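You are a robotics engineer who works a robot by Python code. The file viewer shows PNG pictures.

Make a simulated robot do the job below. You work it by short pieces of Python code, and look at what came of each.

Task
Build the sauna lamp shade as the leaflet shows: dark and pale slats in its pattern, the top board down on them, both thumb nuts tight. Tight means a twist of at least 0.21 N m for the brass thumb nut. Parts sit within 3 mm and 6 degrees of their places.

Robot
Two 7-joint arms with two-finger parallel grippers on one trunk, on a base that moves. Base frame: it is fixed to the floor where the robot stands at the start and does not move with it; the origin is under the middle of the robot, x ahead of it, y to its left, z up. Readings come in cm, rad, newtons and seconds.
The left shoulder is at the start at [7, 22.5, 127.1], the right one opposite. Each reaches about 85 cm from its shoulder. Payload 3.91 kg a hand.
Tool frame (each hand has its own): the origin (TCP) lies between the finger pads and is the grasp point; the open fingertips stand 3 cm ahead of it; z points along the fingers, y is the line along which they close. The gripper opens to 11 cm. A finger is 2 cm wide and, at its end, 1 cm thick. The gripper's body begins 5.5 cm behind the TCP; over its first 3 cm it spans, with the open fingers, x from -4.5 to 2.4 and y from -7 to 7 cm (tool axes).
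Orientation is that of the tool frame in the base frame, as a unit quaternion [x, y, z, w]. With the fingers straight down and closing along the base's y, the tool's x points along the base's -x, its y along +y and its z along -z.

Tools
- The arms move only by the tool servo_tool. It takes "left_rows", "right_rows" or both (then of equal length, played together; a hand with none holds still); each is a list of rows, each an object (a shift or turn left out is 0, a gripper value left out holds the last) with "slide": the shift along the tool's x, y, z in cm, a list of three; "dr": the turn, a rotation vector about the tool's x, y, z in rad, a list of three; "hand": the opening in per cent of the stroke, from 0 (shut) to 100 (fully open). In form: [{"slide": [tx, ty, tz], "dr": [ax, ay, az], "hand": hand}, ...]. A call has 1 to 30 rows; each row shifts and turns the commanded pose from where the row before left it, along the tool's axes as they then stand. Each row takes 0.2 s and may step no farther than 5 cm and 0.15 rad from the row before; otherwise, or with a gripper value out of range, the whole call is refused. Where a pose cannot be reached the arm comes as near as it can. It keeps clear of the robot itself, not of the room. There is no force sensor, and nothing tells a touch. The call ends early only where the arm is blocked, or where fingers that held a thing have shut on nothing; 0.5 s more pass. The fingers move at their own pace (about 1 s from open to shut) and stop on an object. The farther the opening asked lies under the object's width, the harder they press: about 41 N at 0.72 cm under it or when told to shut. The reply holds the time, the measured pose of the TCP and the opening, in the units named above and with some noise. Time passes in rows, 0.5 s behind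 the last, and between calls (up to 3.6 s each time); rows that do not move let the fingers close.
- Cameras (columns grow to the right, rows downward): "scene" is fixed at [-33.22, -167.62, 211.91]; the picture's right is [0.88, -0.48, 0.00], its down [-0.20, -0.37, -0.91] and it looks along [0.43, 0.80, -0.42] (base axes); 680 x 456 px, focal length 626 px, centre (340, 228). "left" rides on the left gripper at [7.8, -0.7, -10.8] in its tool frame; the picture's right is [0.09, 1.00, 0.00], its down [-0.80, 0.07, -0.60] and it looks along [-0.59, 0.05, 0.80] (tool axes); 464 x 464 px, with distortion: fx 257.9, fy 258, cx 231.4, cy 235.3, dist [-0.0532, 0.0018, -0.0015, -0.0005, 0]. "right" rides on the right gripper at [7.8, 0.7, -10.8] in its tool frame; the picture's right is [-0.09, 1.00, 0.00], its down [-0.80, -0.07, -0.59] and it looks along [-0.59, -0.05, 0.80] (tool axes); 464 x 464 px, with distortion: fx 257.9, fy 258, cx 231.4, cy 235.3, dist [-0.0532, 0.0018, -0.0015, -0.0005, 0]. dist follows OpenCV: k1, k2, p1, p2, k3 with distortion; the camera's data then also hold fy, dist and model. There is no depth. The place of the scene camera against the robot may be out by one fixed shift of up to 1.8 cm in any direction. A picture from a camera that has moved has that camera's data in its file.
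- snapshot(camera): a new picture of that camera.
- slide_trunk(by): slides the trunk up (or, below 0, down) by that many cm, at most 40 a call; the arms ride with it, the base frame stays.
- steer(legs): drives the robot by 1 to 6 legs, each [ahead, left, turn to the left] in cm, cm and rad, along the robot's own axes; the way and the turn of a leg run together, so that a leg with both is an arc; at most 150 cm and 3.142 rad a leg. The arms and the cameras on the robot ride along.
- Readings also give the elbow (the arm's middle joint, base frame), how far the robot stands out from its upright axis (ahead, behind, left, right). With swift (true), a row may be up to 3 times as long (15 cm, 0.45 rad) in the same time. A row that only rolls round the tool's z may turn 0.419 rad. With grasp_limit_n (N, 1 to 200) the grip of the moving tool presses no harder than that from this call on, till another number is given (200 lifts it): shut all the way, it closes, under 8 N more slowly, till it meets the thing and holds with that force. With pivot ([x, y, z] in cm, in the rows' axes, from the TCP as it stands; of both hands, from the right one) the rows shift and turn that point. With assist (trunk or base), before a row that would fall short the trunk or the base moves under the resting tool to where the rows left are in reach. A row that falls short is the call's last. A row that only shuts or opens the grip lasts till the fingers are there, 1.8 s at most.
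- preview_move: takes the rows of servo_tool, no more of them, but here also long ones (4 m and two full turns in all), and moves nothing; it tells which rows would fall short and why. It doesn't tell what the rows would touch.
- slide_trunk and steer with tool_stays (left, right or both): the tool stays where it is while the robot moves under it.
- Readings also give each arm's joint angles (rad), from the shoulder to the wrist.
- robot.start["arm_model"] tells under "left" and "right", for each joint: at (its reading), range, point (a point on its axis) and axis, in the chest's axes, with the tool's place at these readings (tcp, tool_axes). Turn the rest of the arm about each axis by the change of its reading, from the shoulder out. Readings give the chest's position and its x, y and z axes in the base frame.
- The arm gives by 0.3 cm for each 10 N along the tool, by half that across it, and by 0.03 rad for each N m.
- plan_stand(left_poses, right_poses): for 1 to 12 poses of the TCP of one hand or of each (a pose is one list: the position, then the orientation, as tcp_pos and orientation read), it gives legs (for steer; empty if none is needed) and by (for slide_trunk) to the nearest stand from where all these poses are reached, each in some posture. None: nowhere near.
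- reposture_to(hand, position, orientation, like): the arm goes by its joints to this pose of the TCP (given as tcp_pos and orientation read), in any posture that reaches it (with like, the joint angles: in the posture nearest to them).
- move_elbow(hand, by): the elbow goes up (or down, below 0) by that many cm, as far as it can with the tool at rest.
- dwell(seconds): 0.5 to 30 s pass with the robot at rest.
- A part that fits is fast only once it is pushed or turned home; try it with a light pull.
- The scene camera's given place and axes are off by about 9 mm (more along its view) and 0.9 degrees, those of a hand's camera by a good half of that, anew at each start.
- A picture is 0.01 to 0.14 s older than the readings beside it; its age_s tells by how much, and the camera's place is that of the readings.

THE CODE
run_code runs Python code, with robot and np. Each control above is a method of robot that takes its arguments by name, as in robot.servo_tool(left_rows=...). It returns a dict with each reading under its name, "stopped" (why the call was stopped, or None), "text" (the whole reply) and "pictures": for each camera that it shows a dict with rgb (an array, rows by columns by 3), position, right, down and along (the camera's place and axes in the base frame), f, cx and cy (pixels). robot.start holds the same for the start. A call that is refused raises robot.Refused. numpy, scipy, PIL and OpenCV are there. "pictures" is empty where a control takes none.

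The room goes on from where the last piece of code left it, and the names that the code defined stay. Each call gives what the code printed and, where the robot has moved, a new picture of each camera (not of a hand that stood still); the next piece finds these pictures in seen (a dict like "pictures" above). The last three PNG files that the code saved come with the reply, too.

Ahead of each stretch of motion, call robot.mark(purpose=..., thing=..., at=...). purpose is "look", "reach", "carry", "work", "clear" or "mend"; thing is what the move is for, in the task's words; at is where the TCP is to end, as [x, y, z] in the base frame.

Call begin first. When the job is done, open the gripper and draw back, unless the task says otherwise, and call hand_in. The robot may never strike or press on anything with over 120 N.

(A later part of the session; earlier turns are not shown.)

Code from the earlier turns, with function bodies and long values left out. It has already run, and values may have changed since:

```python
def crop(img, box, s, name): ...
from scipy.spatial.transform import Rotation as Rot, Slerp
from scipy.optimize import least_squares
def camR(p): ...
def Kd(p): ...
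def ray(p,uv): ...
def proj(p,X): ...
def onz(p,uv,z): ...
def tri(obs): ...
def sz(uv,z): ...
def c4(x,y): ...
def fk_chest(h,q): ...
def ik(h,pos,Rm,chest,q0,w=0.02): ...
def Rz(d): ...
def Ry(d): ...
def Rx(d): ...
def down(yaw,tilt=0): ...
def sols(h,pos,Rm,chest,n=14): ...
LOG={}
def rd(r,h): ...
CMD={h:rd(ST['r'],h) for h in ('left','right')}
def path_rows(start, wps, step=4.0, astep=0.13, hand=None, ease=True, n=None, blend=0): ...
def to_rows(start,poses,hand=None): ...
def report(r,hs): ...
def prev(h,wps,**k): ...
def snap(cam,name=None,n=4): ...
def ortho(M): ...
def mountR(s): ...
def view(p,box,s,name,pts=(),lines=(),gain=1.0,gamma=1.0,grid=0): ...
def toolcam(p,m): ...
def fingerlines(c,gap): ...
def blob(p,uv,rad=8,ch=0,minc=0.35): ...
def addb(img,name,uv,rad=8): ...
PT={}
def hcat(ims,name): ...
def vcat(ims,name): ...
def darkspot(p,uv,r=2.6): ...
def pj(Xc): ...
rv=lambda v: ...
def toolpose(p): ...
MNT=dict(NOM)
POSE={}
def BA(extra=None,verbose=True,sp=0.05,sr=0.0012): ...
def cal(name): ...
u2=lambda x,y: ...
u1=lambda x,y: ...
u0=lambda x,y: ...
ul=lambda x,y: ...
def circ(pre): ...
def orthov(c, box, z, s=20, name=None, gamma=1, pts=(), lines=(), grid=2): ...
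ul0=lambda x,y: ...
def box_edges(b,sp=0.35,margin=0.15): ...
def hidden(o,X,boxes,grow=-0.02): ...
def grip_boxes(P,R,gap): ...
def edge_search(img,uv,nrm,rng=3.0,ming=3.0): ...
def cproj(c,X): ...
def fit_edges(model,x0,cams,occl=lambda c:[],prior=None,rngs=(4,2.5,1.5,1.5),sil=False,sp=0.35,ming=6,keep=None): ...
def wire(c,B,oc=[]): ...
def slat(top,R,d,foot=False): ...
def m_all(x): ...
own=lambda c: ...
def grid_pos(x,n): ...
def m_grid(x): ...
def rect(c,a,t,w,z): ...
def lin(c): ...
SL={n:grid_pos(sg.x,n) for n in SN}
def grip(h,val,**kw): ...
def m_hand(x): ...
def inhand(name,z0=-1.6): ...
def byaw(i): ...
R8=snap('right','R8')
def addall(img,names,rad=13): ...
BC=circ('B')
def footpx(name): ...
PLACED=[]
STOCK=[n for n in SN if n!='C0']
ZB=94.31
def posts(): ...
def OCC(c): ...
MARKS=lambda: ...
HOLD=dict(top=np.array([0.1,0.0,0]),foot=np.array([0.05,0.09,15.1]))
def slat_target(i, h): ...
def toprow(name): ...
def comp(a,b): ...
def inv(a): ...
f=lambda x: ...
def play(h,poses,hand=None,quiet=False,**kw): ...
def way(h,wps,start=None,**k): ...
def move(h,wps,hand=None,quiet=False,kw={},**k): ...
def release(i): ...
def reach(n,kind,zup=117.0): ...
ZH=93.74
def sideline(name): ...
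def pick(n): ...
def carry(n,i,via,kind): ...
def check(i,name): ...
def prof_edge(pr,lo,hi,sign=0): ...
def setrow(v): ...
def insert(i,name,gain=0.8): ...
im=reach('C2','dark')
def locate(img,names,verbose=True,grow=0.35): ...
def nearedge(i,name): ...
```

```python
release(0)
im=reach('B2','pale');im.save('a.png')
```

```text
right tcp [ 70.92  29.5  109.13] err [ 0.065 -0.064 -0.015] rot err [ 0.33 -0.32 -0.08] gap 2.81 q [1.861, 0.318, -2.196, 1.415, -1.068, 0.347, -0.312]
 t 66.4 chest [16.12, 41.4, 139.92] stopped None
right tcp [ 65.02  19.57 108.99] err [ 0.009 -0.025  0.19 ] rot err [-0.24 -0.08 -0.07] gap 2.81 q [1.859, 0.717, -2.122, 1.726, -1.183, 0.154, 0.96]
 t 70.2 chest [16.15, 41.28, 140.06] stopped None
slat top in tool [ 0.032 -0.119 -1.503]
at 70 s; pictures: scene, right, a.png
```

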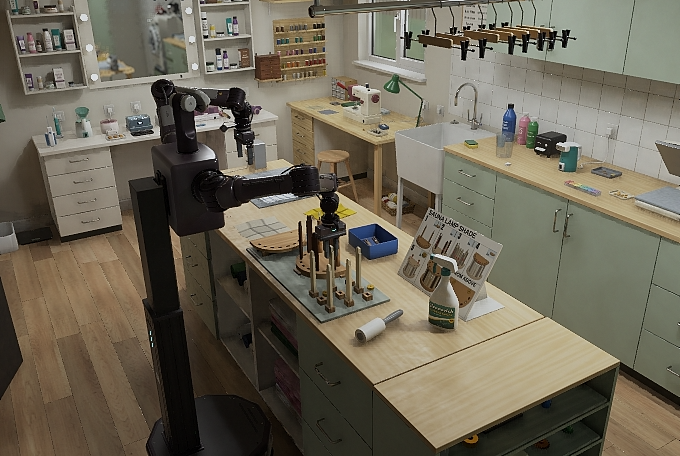

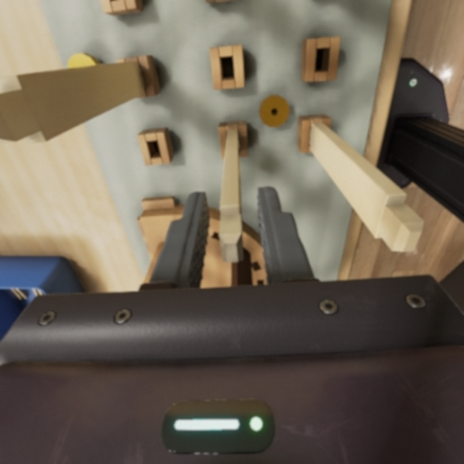

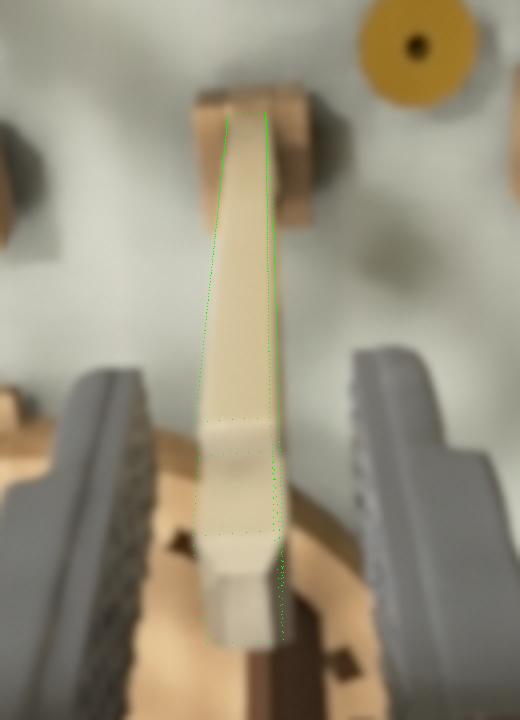

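```python
def pol(i,r): 
    a=np.radians(byaw(i)+90);return (BC[0]+r*np.cos(a),BC[1]-0.07+r*np.sin(a),byaw(i))
pick('B2')
carry('B2',1,[pol(1,14.5),pol(1,11.5)],'pale')
check(1,'A1');nearedge(1,'A1');print(prof_edge(lin(LOG['A1'])['rgb'][:,231:236].mean(1),125,132,1))
```

```text
right tcp [ 64.89  19.5  108.89] err [-0.121 -0.095  0.09 ] rot err [-0.24  0.08 -0.07] gap 0.94 q [1.859, 0.717, -2.122, 1.726, -1.183, 0.152, 0.96]
 t 70.9 chest [16.15, 41.27, 140.06] stopped None
end row 129.26 g 9.4 foot [-0.182  0.077 15.195] by pose [-0.058 -0.098 15.171] toprow [262.37, 204.19]
right tcp [ 67.63  30.54 112.43] err [ 0.041 -0.111  0.124] rot err [-0.02 -0.07 -0.31] gap 0.94 q [1.909, 0.382, -2.101, 1.578, -1.162, 0.302, 0.113]
 t 74.7 chest [16.21, 41.43, 140.19] stopped None
A1 ['B7'] rms px 0.07 shift [-0.08   0.004  0.018]
tip off (along, across, height) [-0.075  0.042  0.664] lean deg [-0.009  0.024] yaw err -0.12 side [-0.02  -1.15   7.166 26.516]
A1 mortise end: seen minus predicted px -0.35 g 12
(129.3084005239828, 12.408139784352413)
at 75 s; pictures: scene, right, a.png
```

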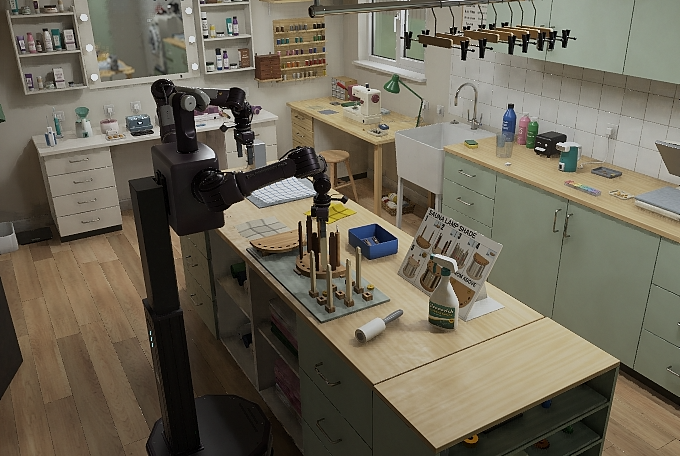

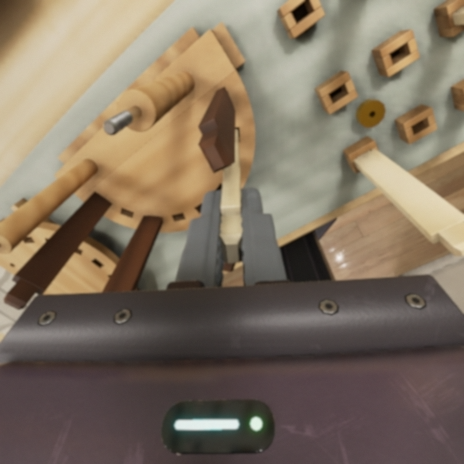

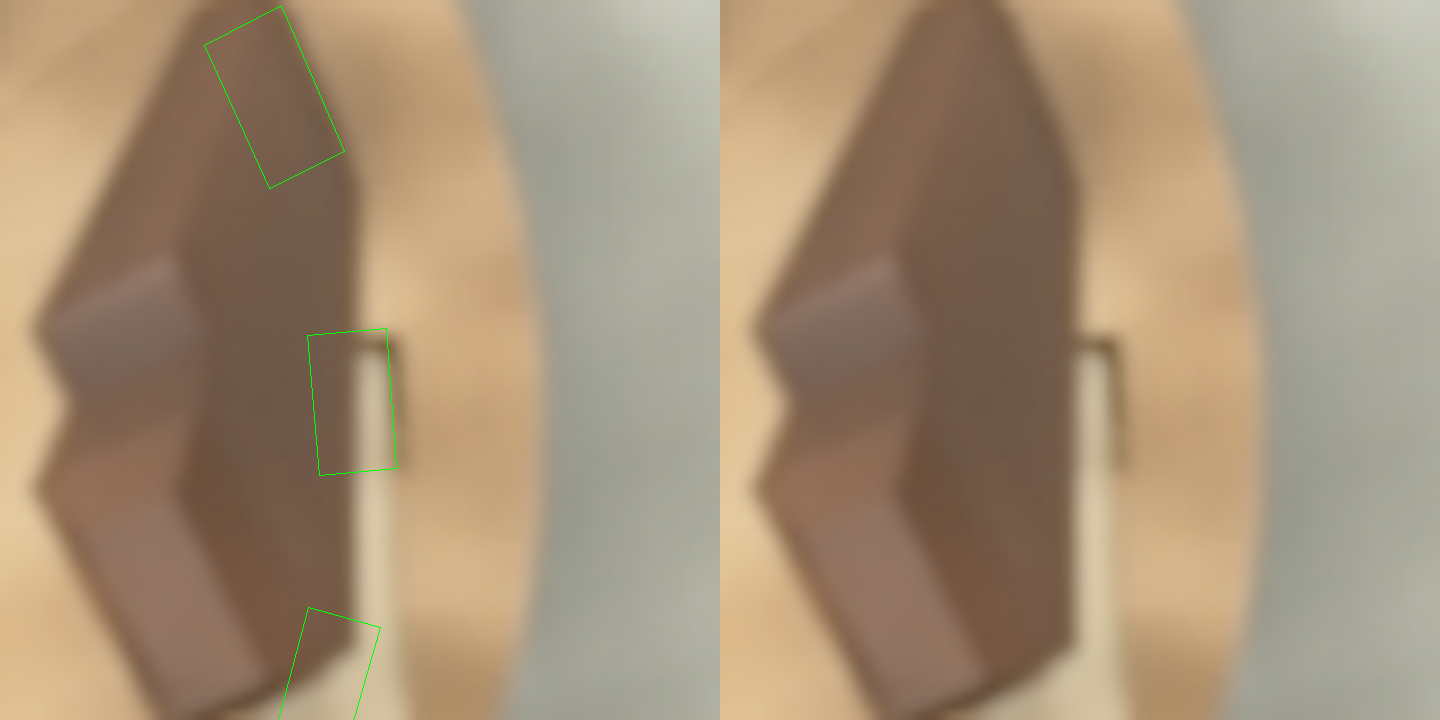

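```python
def board_curves(Rb,free,mw=1.64,mt=0.96,back=4.0):
    # board frame: centre of the arc, apex toward -x
    P=[];D=[];K=[]
    for a in np.radians(np.arange(92,269,2.)): P.append([Rb*np.cos(a),Rb*np.sin(a),0]);D.append([-np.sin(a),np.cos(a),0]);K.append(-1)
    for s in(-1,1):
        for x in np.arange(0.2,back-.3,0.4): P.append([x,s*Rb,0]);D.append([1,0,0]);K.append(-2)
    for i in free:
        R=Rz(180-20*(i-4));c=R@[10,0,0]
        for s in(-1,1):
            for t in(-.5,-.25,0,.25,.5): P.append(c+R@[s*mt/2,t,0]);D.append(R@[0,1,0]);K.append(i)
            for t in(-.2,0,.2): P.append(c+R@[t,s*mw/2,0]);D.append(R@[1,0,0]);K.append(i)
    return np.array(P,float),np.array(D,float),np.array(K)
def fit_curves(model,x0,prior,cams,occl,rngs=(3,2,1.5),ming=4,grow=0.12):
    x=np.array(x0,float);x0=x.copy()
    for rg in rngs:
        X,D=model(x);data=[]
        for c in cams:
            ok=(((X-c['position'])@c['along'])>2)&~hidden(c['position'],X+[0,0,0.02],occl(c),grow);uv=cproj(c,X);ok&=(uv>5).all(1)&(uv<458).all(1)
            idx=np.where(ok)[0]
            if not len(idx): continue
            uv=uv[idx];d=cproj(c,X[idx]+0.05*D[idx])-uv;d/=np.linalg.norm(d,axis=1,keepdims=True);n=np.stack([-d[:,1],d[:,0]],1)
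            t,ok,g=edge_search(np.asarray(c['rgb'],float),uv,n,rg,ming)
            data.append((c,idx[ok],(uv+t[:,None]*n)[ok],n[ok],np.minimum(g[ok]/15,1)))
        def f(x):
            X,_=model(x);return np.concatenate([((cproj(c,X[i])-q)*n).sum(1)*w/0.4 for c,i,q,n,w in data]+[(x-x0)/prior])
        s=least_squares(f,x,loss='cauchy',f_scale=max(1.0,rg*0.7),x_scale=prior,max_nfev=20);x=s.x
    s.sd=np.sqrt(np.diag(np.linalg.pinv(s.jac.T@s.jac)));s.data=data;s.med=np.median(np.abs(s.fun))*0.4;return s
BP=np.array([BC[0],BC[1]-0.07,np.degrees(BC[3])-180])
def fit_board(name,free,Rb=12.2,pr=1e-4,occ=None):
    def model(x):
        P,D,K=board_curves(x[3],free,x[4],x[5]);R=Rz(x[2]);return P@R.T+[x[0],x[1],ZB],D@R.T
    c=lin(cal(name));s=fit_curves(model,np.r_[BP,Rb,MW,MT],np.array([.15,.15,.3,pr,pr,pr]),[c],occ or OCC)
    print(name,'board',s.x,'sd',s.sd[:3],'n',len(s.fun),'med %.2f'%s.med);return s
MW,MT=1.64,0.96
own2=lambda c:grip_boxes(*c['tool'],c['gap'])+[(c['tool'][0]+c['tool'][1]@[0,0,8],c['tool'][1],np.array([1.3,.46,9.6]))]
for n in('R8','R9','R10','R14'): s=fit_board(n,range(8),pr=.2,occ=own2)
s=fit_board('A6',range(6),pr=.2,occ=own2)
s=fit_board('A2',range(2),pr=.2,occ=own2)
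```

```text
R8 board [72.308 39.511  1.182 12.185  1.653  1.049] sd [0.005 0.004 0.039] n 229 med 0.08
R9 board [72.305 39.512  1.173 12.185  1.652  1.053] sd [0.004 0.004 0.038] n 226 med 0.07
R10 board [72.306 39.513  1.212 12.187  1.656  1.052] sd [0.004 0.004 0.035] n 221 med 0.07
R14 board [72.307 39.505  1.157 12.178  1.653  1.051] sd [0.004 0.004 0.038] n 221 med 0.08
A6 board [72.327 39.447  1.031 12.185  1.659  1.053] sd [0.005 0.005 0.047] n 189 med 0.08
A2 board [72.295 39.475  1.038 12.176  1.655  1.059] sd [0.013 0.007 0.091] n 102 med 0.07
at 75 s; pictures: none, as the robot has not moved
```

```python
MW,MT=1.655,1.053
def set_board(x):
    BP[:]=x[:3]
    for k in range(9): PT['B%d'%k]=np.r_[BP[:2],ZB]+Rz(BP[2]+180-20*(k-4))@[10,0,0]
def check(i,name,new=True):
    if new: snap('right',name)
    POSE.pop(name,None);s=fit_board(name,[k for k in range(9) if k not in PLACED and k!=i],12.185);set_board(s.x)
    c=cal(name);P,R=POSE[name]=c['tool'];a=HOLD['foot']-HOLD['top'];a/=np.linalg.norm(a)
    tip=P+R@(HOLD['foot']+2.3*a);e=tip-np.r_[PT['B%d'%i][:2],ZB]
    e=np.r_[(down(byaw(i)).T@e)[:2],e[2]]
    print('tip off (along, across, height)',e,'lean deg',np.degrees((down(byaw(i)).T@R@a)[:2]),'yaw err %.2f'%np.degrees(Rot.from_matrix(R@down(byaw(i)).T).as_rotvec()[2]),'side',np.median(sideline(name),0))
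    hcat([view(c,(195,90,275,170),8,None,gamma=.7,lines=[cproj(c,rect(PT['B%d'%k],byaw(k)+90,MT,MW,ZB)) for k in range(9)]),view(c,(0,0,300,250),2.6,None,gamma=.9,lines=[[q,q+.3] for q in s.data[0][2]])],'a.png')
    return e
check(1,'A1',False)
```

```text
A1 board [72.32  39.415  1.053 12.185  1.655  1.053] sd [0.014 0.007 0.108] n 85 med 0.06
tip off (along, across, height) [-0.02  -0.037  0.645] lean deg [0.02  0.018] yaw err -0.15 side [-0.02  -1.15   7.166 26.516]
at 75 s; pictures: a.png
```

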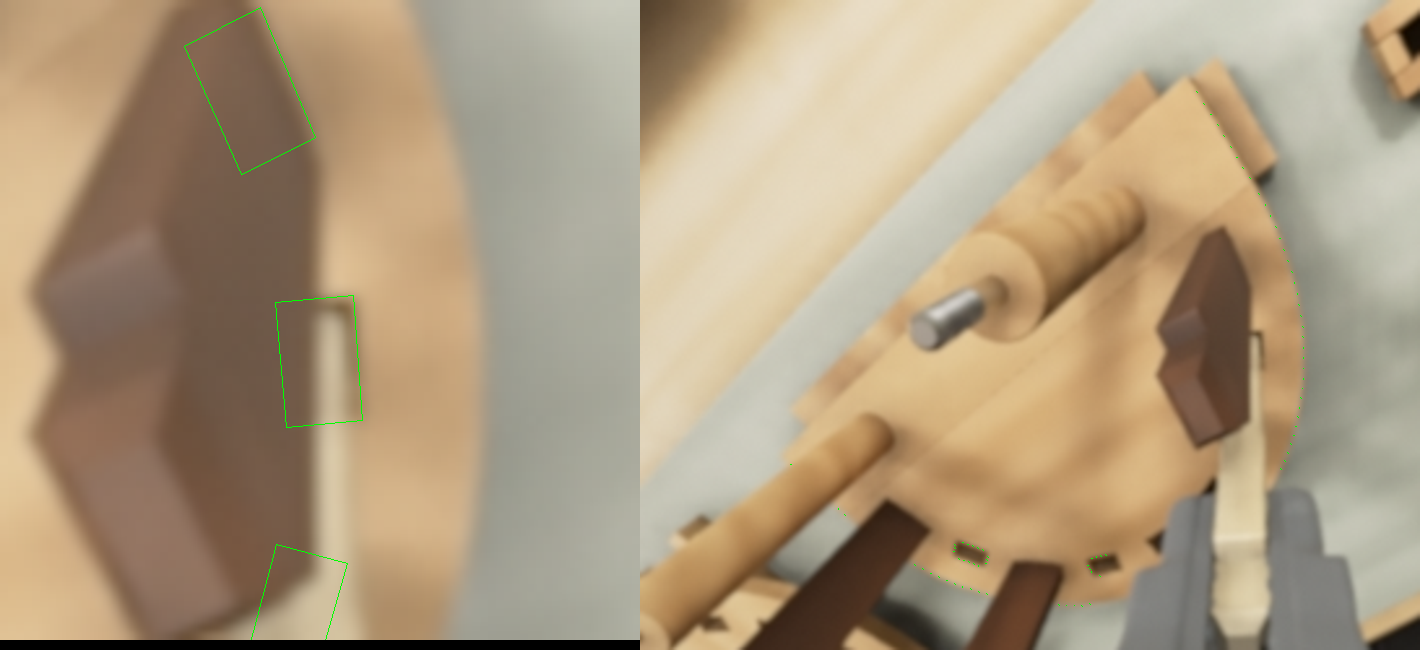

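```python
HOLD['foot'][1]=0.045
insert(1,'A1')
```

```text
right tcp [ 67.68  30.56 109.3 ] err [ 0.088 -0.041  0.044] rot err [ 0.03  0.12 -0.2 ] gap 0.94 q [1.868, 0.36, -2.145, 1.553, -1.103, 0.281, 0.117]
 t 76.4 chest [16.08, 41.3, 139.99] stopped None
I1 board [72.376 39.522  1.351 12.185  1.655  1.053] sd [0.014 0.007 0.108] n 84 med 0.10
tip off (along, across, height) [-0.155  0.026 -2.437] lean deg [-0.186 -0.021] yaw err -0.14 side [-0.136 -1.258  0.254 27.863]
toprow [262.93, 204.88] end row (129.1523157074778, 1.957278806577989)
at 76 s; pictures: scene, right, a.png
```

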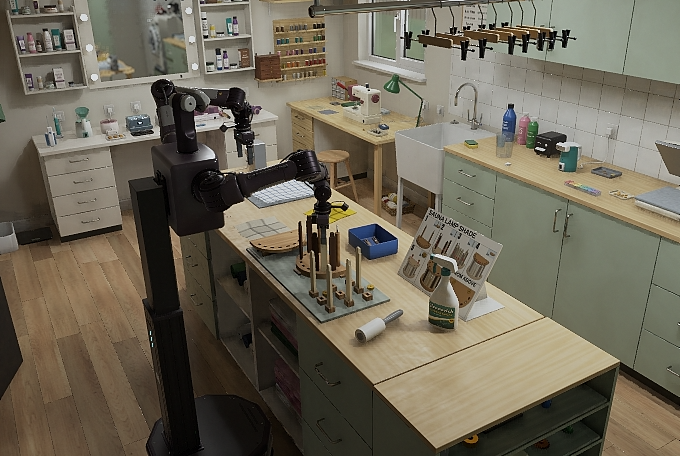

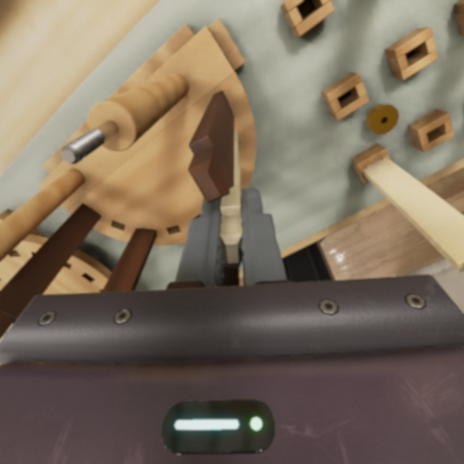

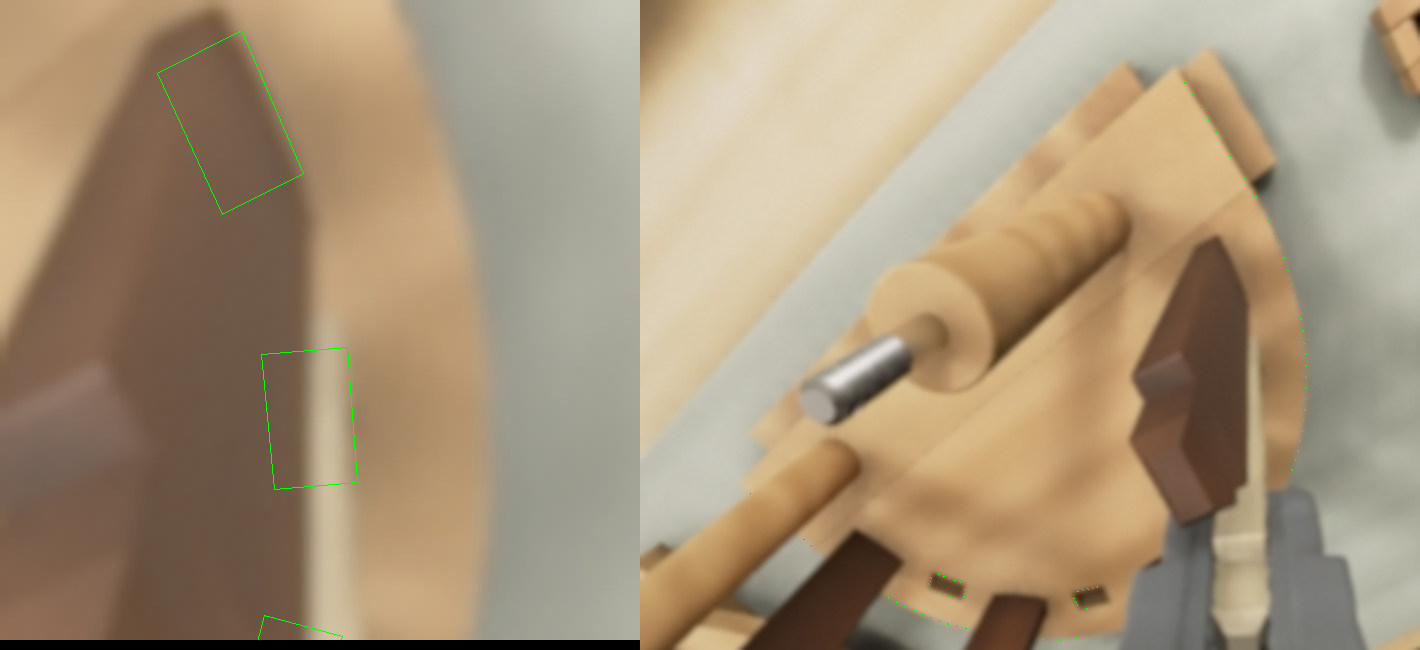

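```python
set_board([72.33,39.47,1.13])
release(1)
im=reach('A2','pale');im.save('a.png')
```

```text
right tcp [ 67.65  30.67 109.25] err [ 0.058  0.069 -0.006] rot err [-0.34 -0.38 -0.31] gap 2.81 q [1.868, 0.36, -2.147, 1.56, -1.103, 0.271, 0.122]
 t 77.6 chest [16.1, 41.32, 139.98] stopped None
right tcp [ 57.01  19.36 108.85] err [ 0.069 -0.069  0.05 ] rot err [-0.16 -0.16 -0.23] gap 2.81 q [1.932, 0.866, -2.175, 2.051, -1.18, 0.056, 1.11]
 t 81.4 chest [16.16, 41.26, 139.92] stopped None
slat top in tool [-0.031  0.044 -1.633]
at 81 s; pictures: scene, right, a.png
```

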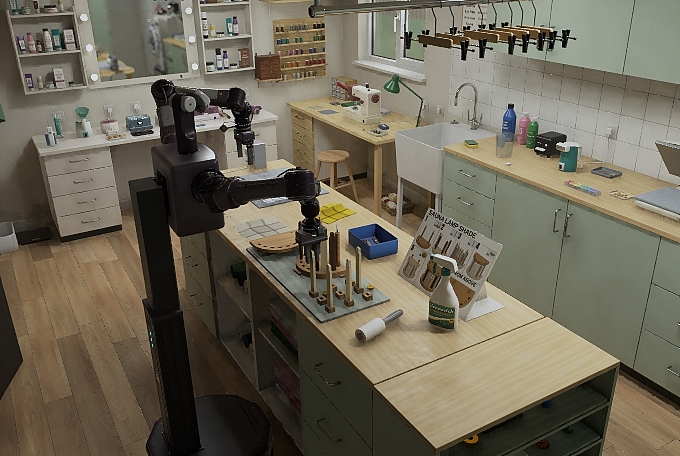

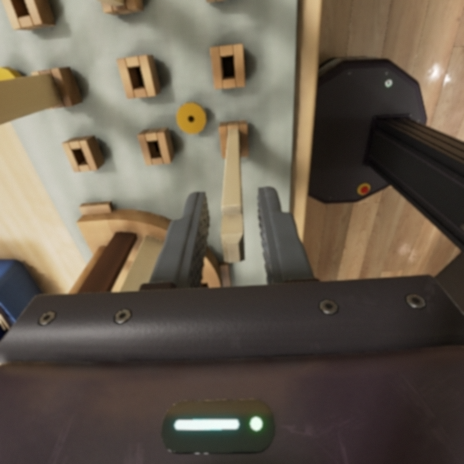

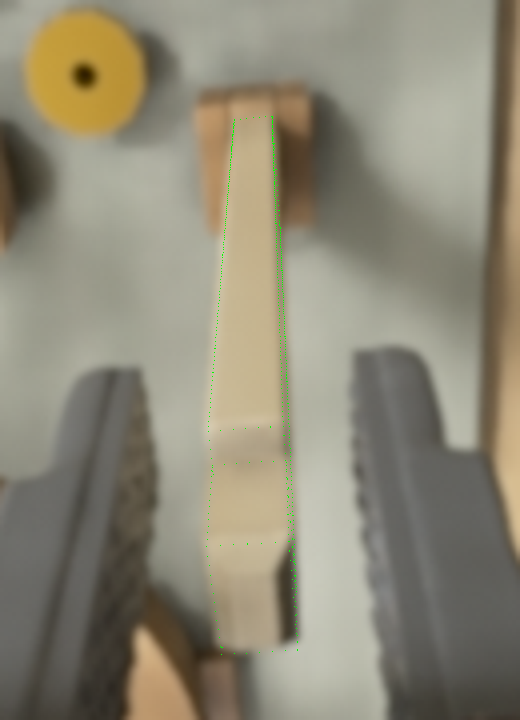

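```python
pick('A2');HOLD['foot'][1]=0.05
carry('A2',7,[pol(4,14.6),pol(5,14.3),pol(6,14.0),pol(6.8,13.6),pol(7,11.6)],'pale')
check(7,'A7');nearedge(7,'A7');print(prof_edge(lin(LOG['A7'])['rgb'][:,233:237].mean(1),125,132,1))
```

```text
right tcp [ 57.    19.37 108.9 ] err [ 0.059 -0.059  0.1  ] rot err [-0.16 -0.   -0.23] gap 0.92 q [1.934, 0.866, -2.173, 2.053, -1.182, 0.058, 1.11]
 t 82.4 chest [16.16, 41.27, 139.92] stopped None
end row 124.76 g 20.0 foot [ 0.238  0.111 15.172] by pose [ 0.043  0.075 15.254] toprow [260.75, 205.75]
right tcp [ 67.53  48.23 112.32] err [0.14  0.06  0.039] rot err [ 0.03 -0.17 -0.03] gap 0.92 q [1.829, -0.133, -2.03, 1.166, -1.21, 0.417, 2.346]
 t 88.1 chest [16.23, 41.45, 139.99] stopped None
A7 board [72.455 39.51   1.025 12.185  1.655  1.053] sd [0.005 0.01  0.079] n 107 med 0.11
tip off (along, across, height) [-0.136 -0.114  0.589] lean deg [-0.298 -0.196] yaw err -0.08 side [ 0.448 -1.078 36.151 36.614]
A7 mortise end: seen minus predicted px -0.92 g 25
(128.2174063240173, 3.6522857293208992)
at 88 s; pictures: scene, right, a.png
```

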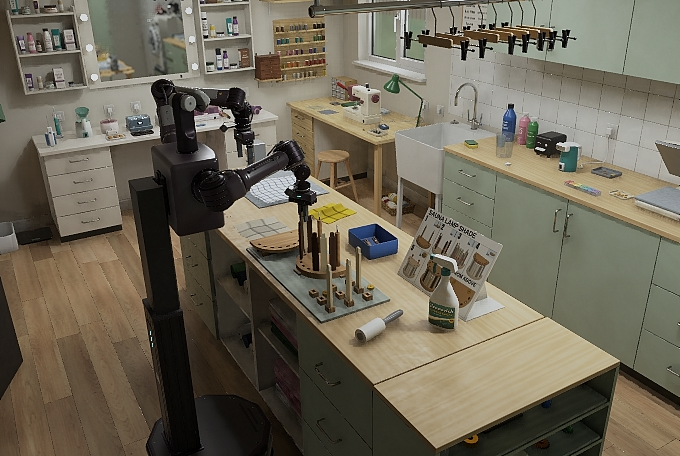

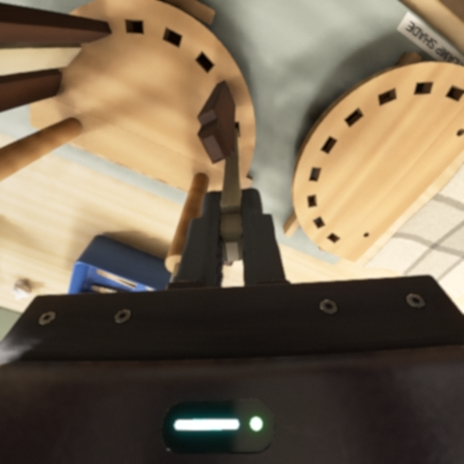

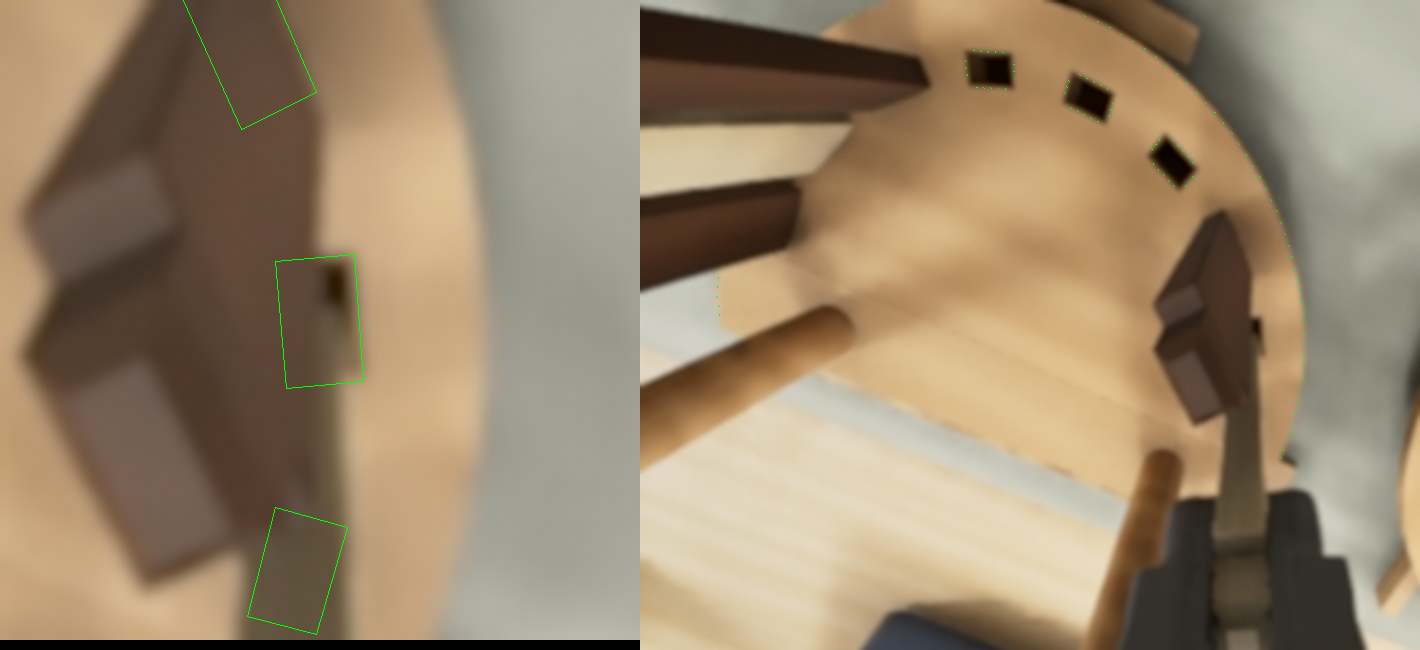

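```python
def pick(n):
    grip('right',0);STOCK.remove(n);nm='H'+n;snap('right',nm)
    z=np.mean([toolpose(LOG[k])[0][2] for k in(nm,'G'+n)]);P,R=toolpose(LOG[nm])
    pred=R.T@(np.r_[SL[n][:2],ZH]-P);up=R.T@[0,0,15.]
    foot=np.array([pred[0]-0.105,0.05,z-ZH]);HOLD['foot']=foot;HOLD['top']=np.array([foot[0]+up[0],0.0,foot[2]-15])
    print('foot',foot,'expected end row',cproj(toolcam(R8,MNT['right']),foot+[1.32,0,0])[0])
setrow(128.2);HOLD['foot'][1]=0.05
CMD['right']=POSE['A7']
play('right',[slat_target(7,2.75),slat_target(7,2.6)])
check(7,'A7b')
```

```text
right tcp [ 67.28  47.97 111.98] err [ 0.02  -0.086 -0.102] rot err [ 0.16  0.22 -0.06] gap 0.92 q [1.824, -0.122, -2.026, 1.18, -1.21, 0.414, 2.349]
 t 89.0 chest [16.22, 41.46, 139.99] stopped None
A7b board [72.397 39.51   1.077 12.185  1.655  1.053] sd [0.005 0.011 0.088] n 116 med 0.14
tip off (along, across, height) [0.033 0.095 0.245] lean deg [0.061 0.233] yaw err 0.01 side [ 0.157 -1.02   4.266 33.389]
at 89 s; pictures: scene, right, a.png
```

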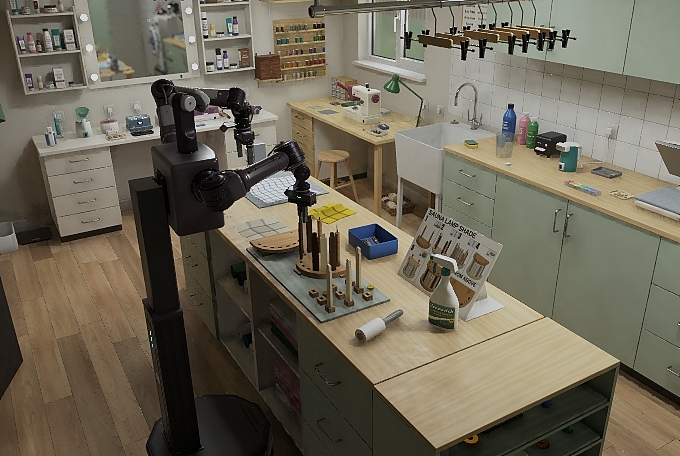

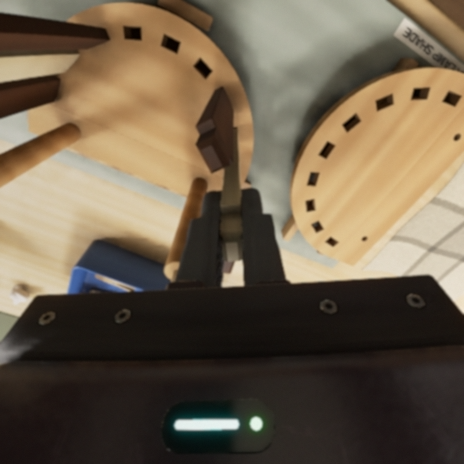

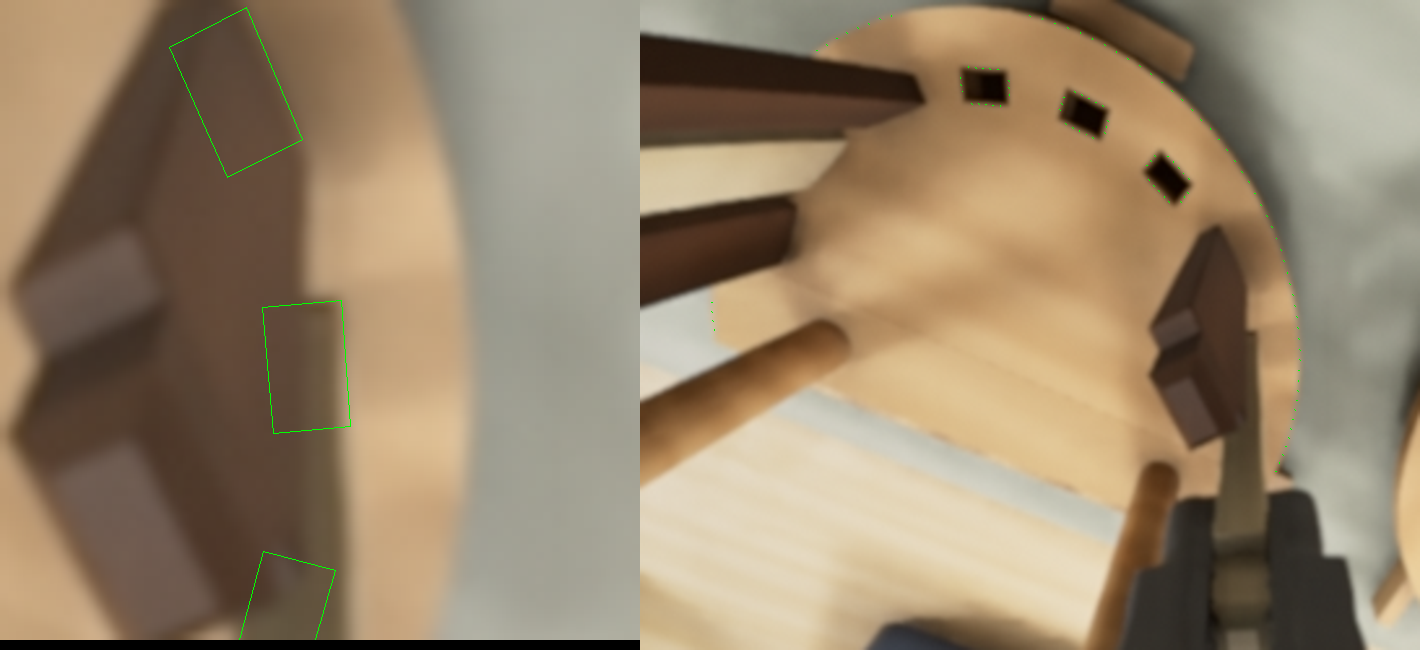

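```python
def insert(i,name,gain=0.8,hs=(2.7,2.4,2.0,1.5,0.8,0.2,-0.3)):
    P,R=POSE[name];h=(P+R@HOLD['foot'])[2]-ZB;p0,R0_=slat_target(i,h)
    CMD['right']=(p0+gain*(P-p0),rv(gain*Rot.from_matrix(R@R0_.T).as_rotvec())@R0_)
    play('right',[slat_target(i,h) for h in hs])
    e=check(i,'I%d'%i);print('toprow',toprow(name),toprow('I%d'%i));return e
insert(7,'A7b',0.5,(2.35,2.0,1.5,0.8,0.2,-0.3))
```

```text
right tcp [ 67.23  47.96 109.47] err [ 0.036 -0.091  0.288] rot err [ 0.19  0.11 -0.06] gap 0.92 q [1.768, -0.133, -2.049, 1.154, -1.178, 0.377, 2.344]
 t 90.4 chest [16.2, 41.46, 140.0] stopped None
I7 board [72.384 39.56   1.115 12.185  1.655  1.053] sd [0.005 0.009 0.074] n 107 med 0.11
tip off (along, across, height) [ 0.004  0.057 -2.395] lean deg [0.069 0.19 ] yaw err -0.01 side [ 1.823 -1.066  0.414 37.608]
toprow [265.68, 205.75] [261.66, 206.57]
at 90 s; pictures: scene, right, a.png
```

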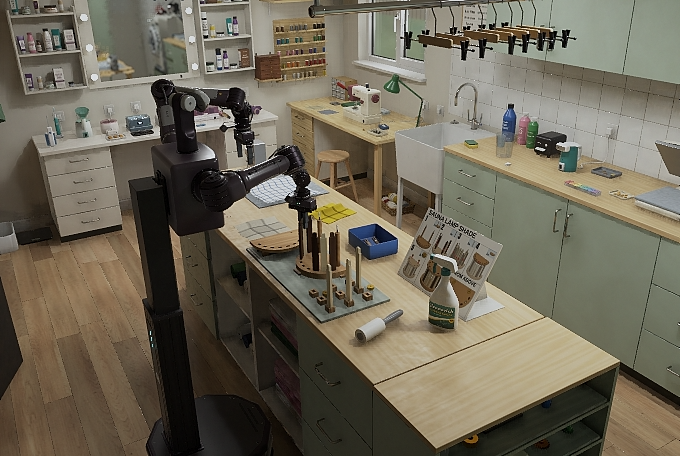

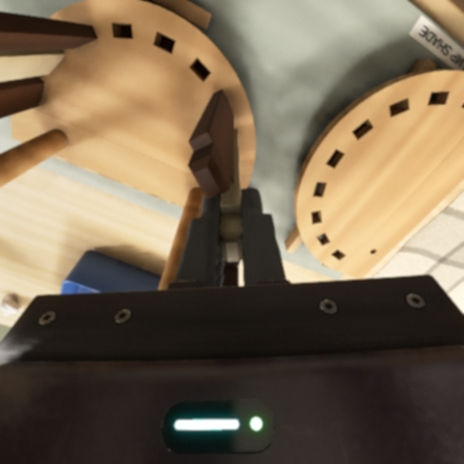

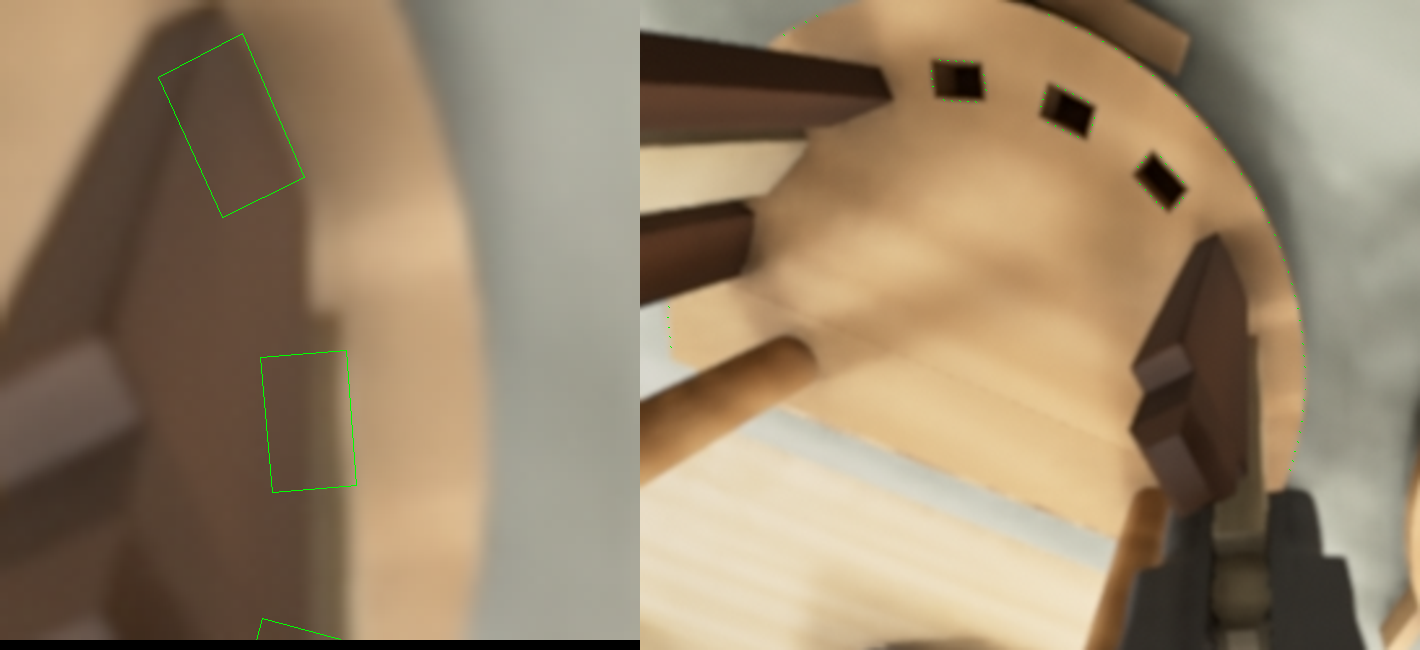

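```python
set_board([72.37,39.50,1.1])
release(7)
im=reach('C1','pale');im.save('a.png')
```

```text
right tcp [ 67.19  47.89 109.3 ] err [-0.004 -0.161  0.118] rot err [ 0.19  0.11 -0.06] gap 2.84 q [1.766, -0.134, -2.049, 1.155, -1.178, 0.375, 2.346]
 t 91.4 chest [16.23, 41.47, 139.99] stopped None
right tcp [ 73.27  13.24 109.03] err [ 0.058 -0.139  0.23 ] rot err [-0.16 -0.16 -0.07] gap 2.84 q [1.833, 0.613, -2.206, 1.307, -1.152, 0.325, 0.677]
 t 95.5 chest [16.17, 41.29, 140.08] stopped None
slat top in tool [-0.036  0.021 -1.467]
at 96 s; pictures: scene, right, a.png
```

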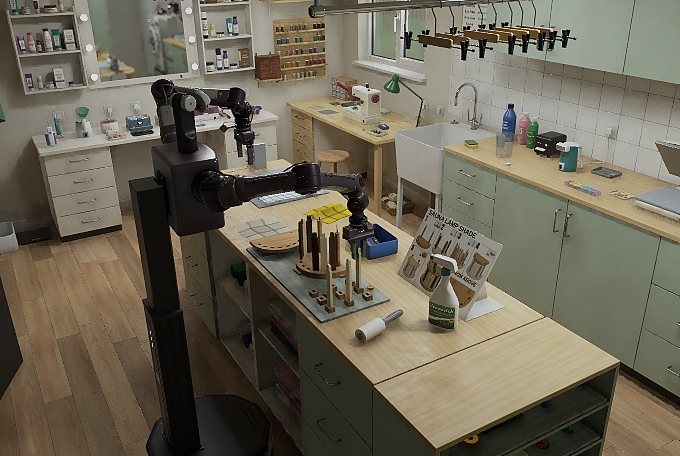

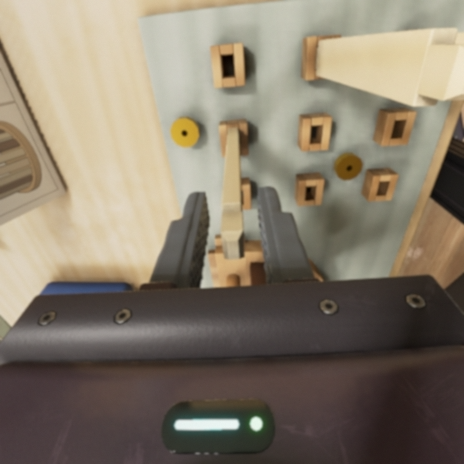

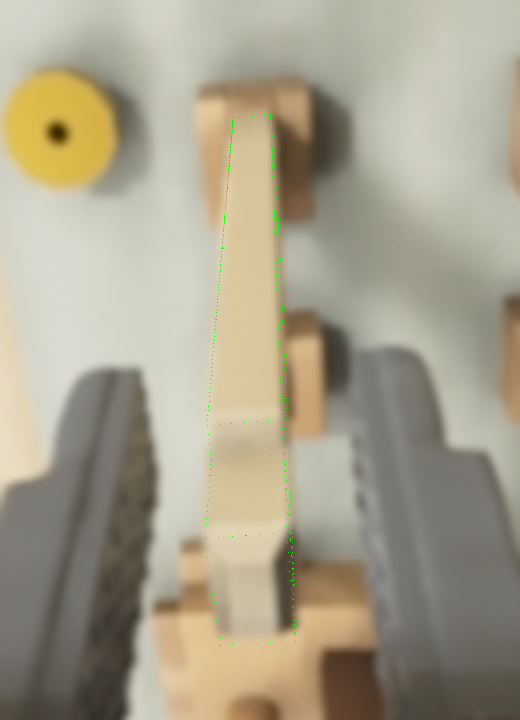

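```python
pick('C1')
carry('C1',5,[pol(2,14.6)[:2]+(95,),pol(3,14.0)[:2]+(92,),pol(4.2,12.5)[:2]+(80,)],'pale')
check(5,'A5');nearedge(5,'A5');print(prof_edge(lin(LOG['A5'])['rgb'][:,231:236].mean(1),125,132,1))
```

```text
right tcp [ 73.29  13.35 108.95] err [ 0.078 -0.029  0.15 ] rot err [-0.16 -0.   -0.07] gap 0.95 q [1.831, 0.611, -2.206, 1.304, -1.152, 0.325, 0.675]
 t 96.3 chest [16.17, 41.29, 140.07] stopped None
foot [-0.045  0.05  15.257] expected end row [232.51  127.657]
right tcp [ 63.02  42.62 112.48] err [ 0.123 -0.086  0.113] rot err [ 0.13 -0.08  0.23] gap 0.94 q [1.826, 0.127, -1.93, 1.536, -1.248, 0.257, 1.733]
 t 101.0 chest [16.18, 41.45, 140.05] stopped None
A5 board [72.376 39.465  1.092 12.185  1.655  1.053] sd [0.006 0.015 0.103] n 87 med 0.08
tip off (along, across, height) [-0.216 -0.095  0.677] lean deg [-0.254  0.009] yaw err 0.21 side [-0.454 -1.943  9.589 19.92 ]
A5 mortise end: seen minus predicted px -0.61 g 63
(127.38135794886246, 58.11457224282093)
at 101 s; pictures: scene, right, a.png
```

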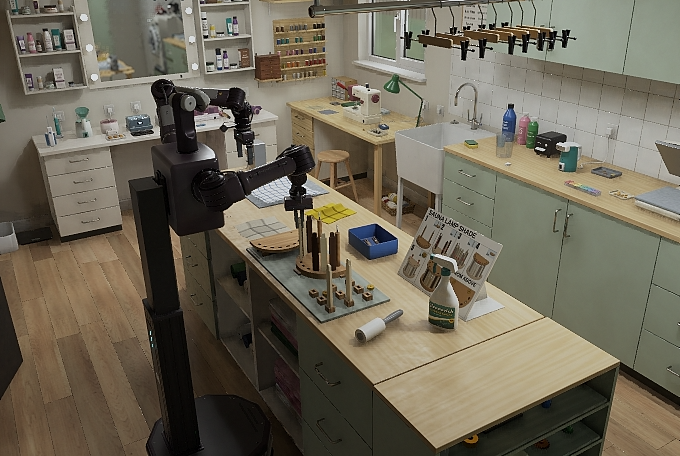

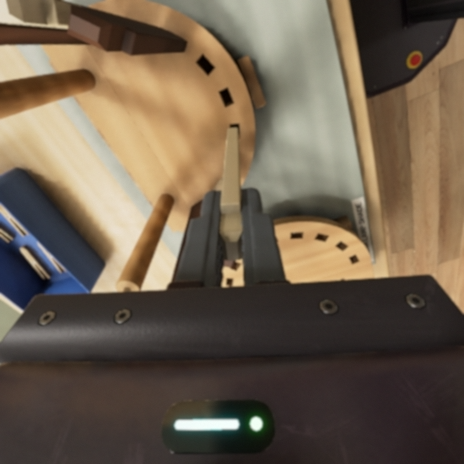

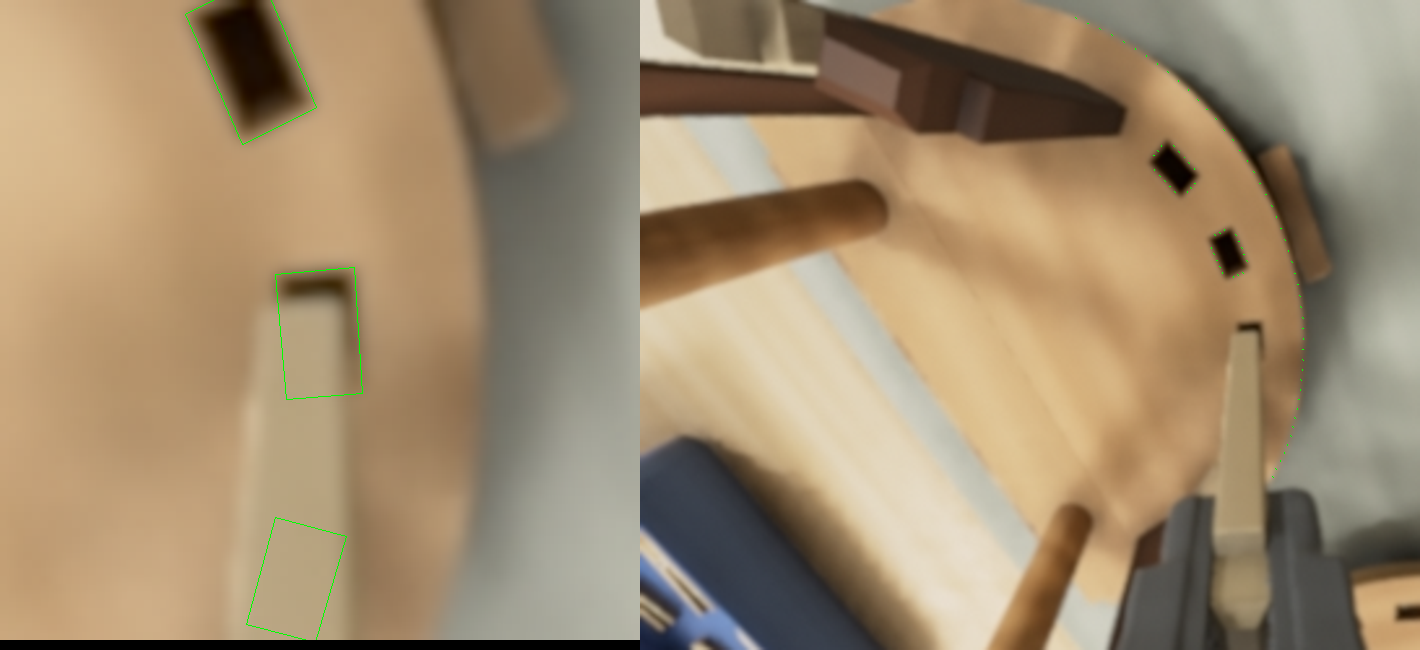

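```python
setrow(127.4);HOLD['foot'][1]=0.03;HOLD['top'][0]+=0.08
insert(5,'A5',0.85,(2.7,2.5,2.3,1.9,1.4,0.8,0.2,-0.3))
```

```text
right tcp [ 62.86  42.81 109.3 ] err [-0.077  0.042  0.033] rot err [-0.11 -0.34 -0.35] gap 0.94 q [1.78, 0.101, -1.979, 1.511, -1.203, 0.222, 1.744]
 t 103.0 chest [16.13, 41.58, 140.07] stopped None
I5 board [72.254 39.475  1.079 12.185  1.655  1.053] sd [0.006 0.017 0.11 ] n 81 med 0.08
tip off (along, across, height) [-0.024 -0.02  -2.442] lean deg [ 0.061 -0.283] yaw err -0.26 side [-0.618 -2.064 12.411 18.881]
toprow [262.33, 204.78] [260.52, 205.02]
at 103 s; pictures: scene, right, a.png
```

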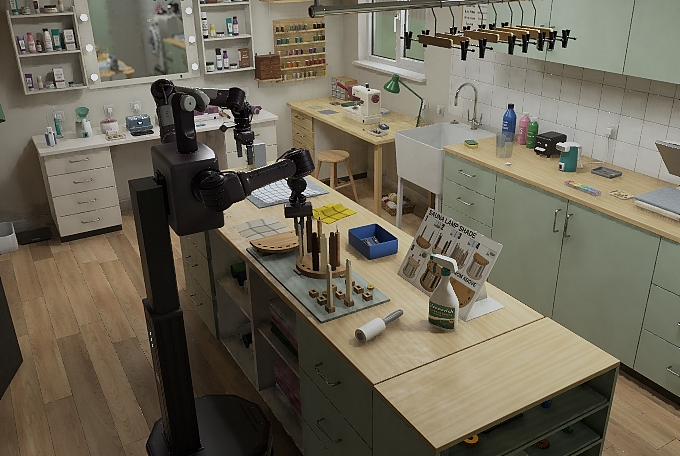

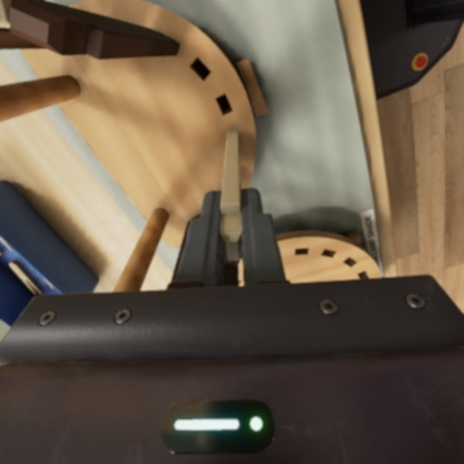

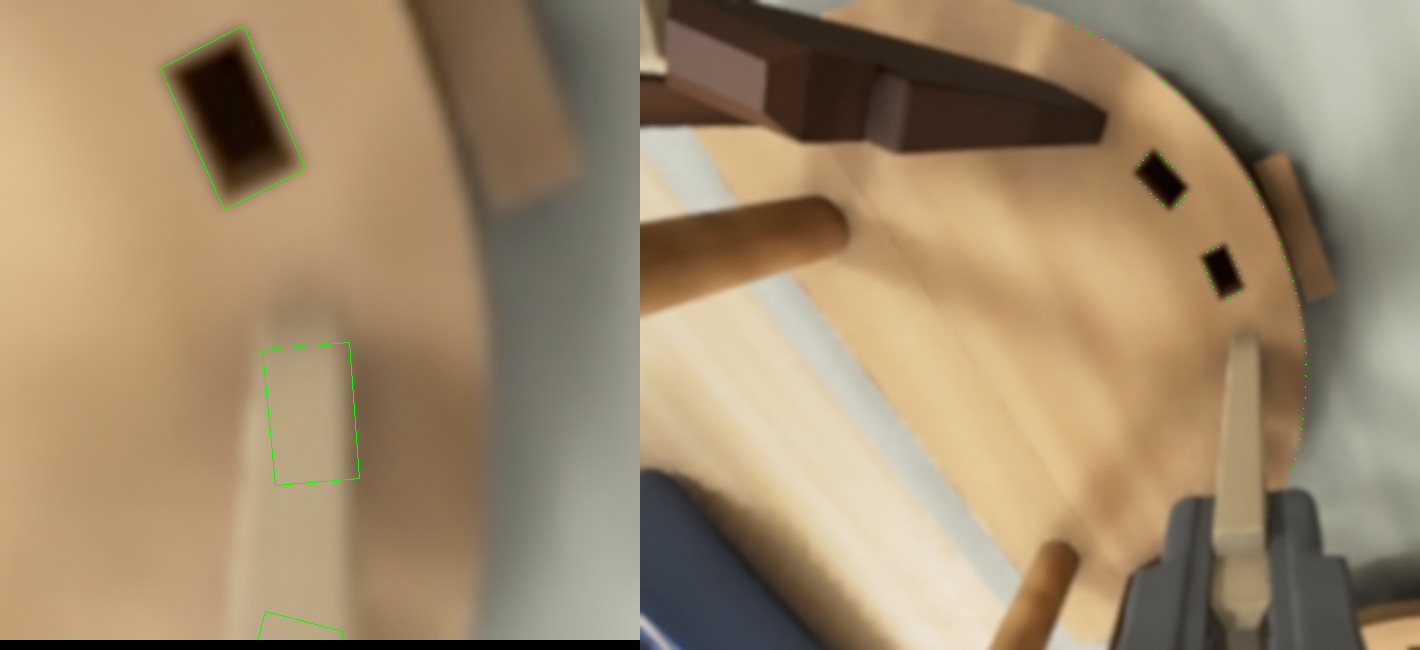

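```python
set_board([72.31,39.48,1.1])
release(5)
im=reach('B0','pale',zup=116.3);im.save('a.png')
```

```text
right tcp [ 62.85  42.73 109.19] err [-0.087 -0.038 -0.077] rot err [-0.27 -0.31 -0.35] gap 2.83 q [1.778, 0.103, -1.981, 1.515, -1.201, 0.218, 1.745]
 t 104.3 chest [16.18, 41.53, 140.06] stopped None
right tcp [ 65.33   6.82 108.78] err [ 0.056 -0.009 -0.02 ] rot err [ 0.    0.   -0.23] gap 2.83 q [1.939, 0.951, -2.248, 1.635, -1.183, 0.183, 0.63]
 t 108.4 chest [16.11, 41.12, 139.97] stopped None
slat top in tool [ 0.063  0.027 -1.591]
at 108 s; pictures: scene, right, a.png
```

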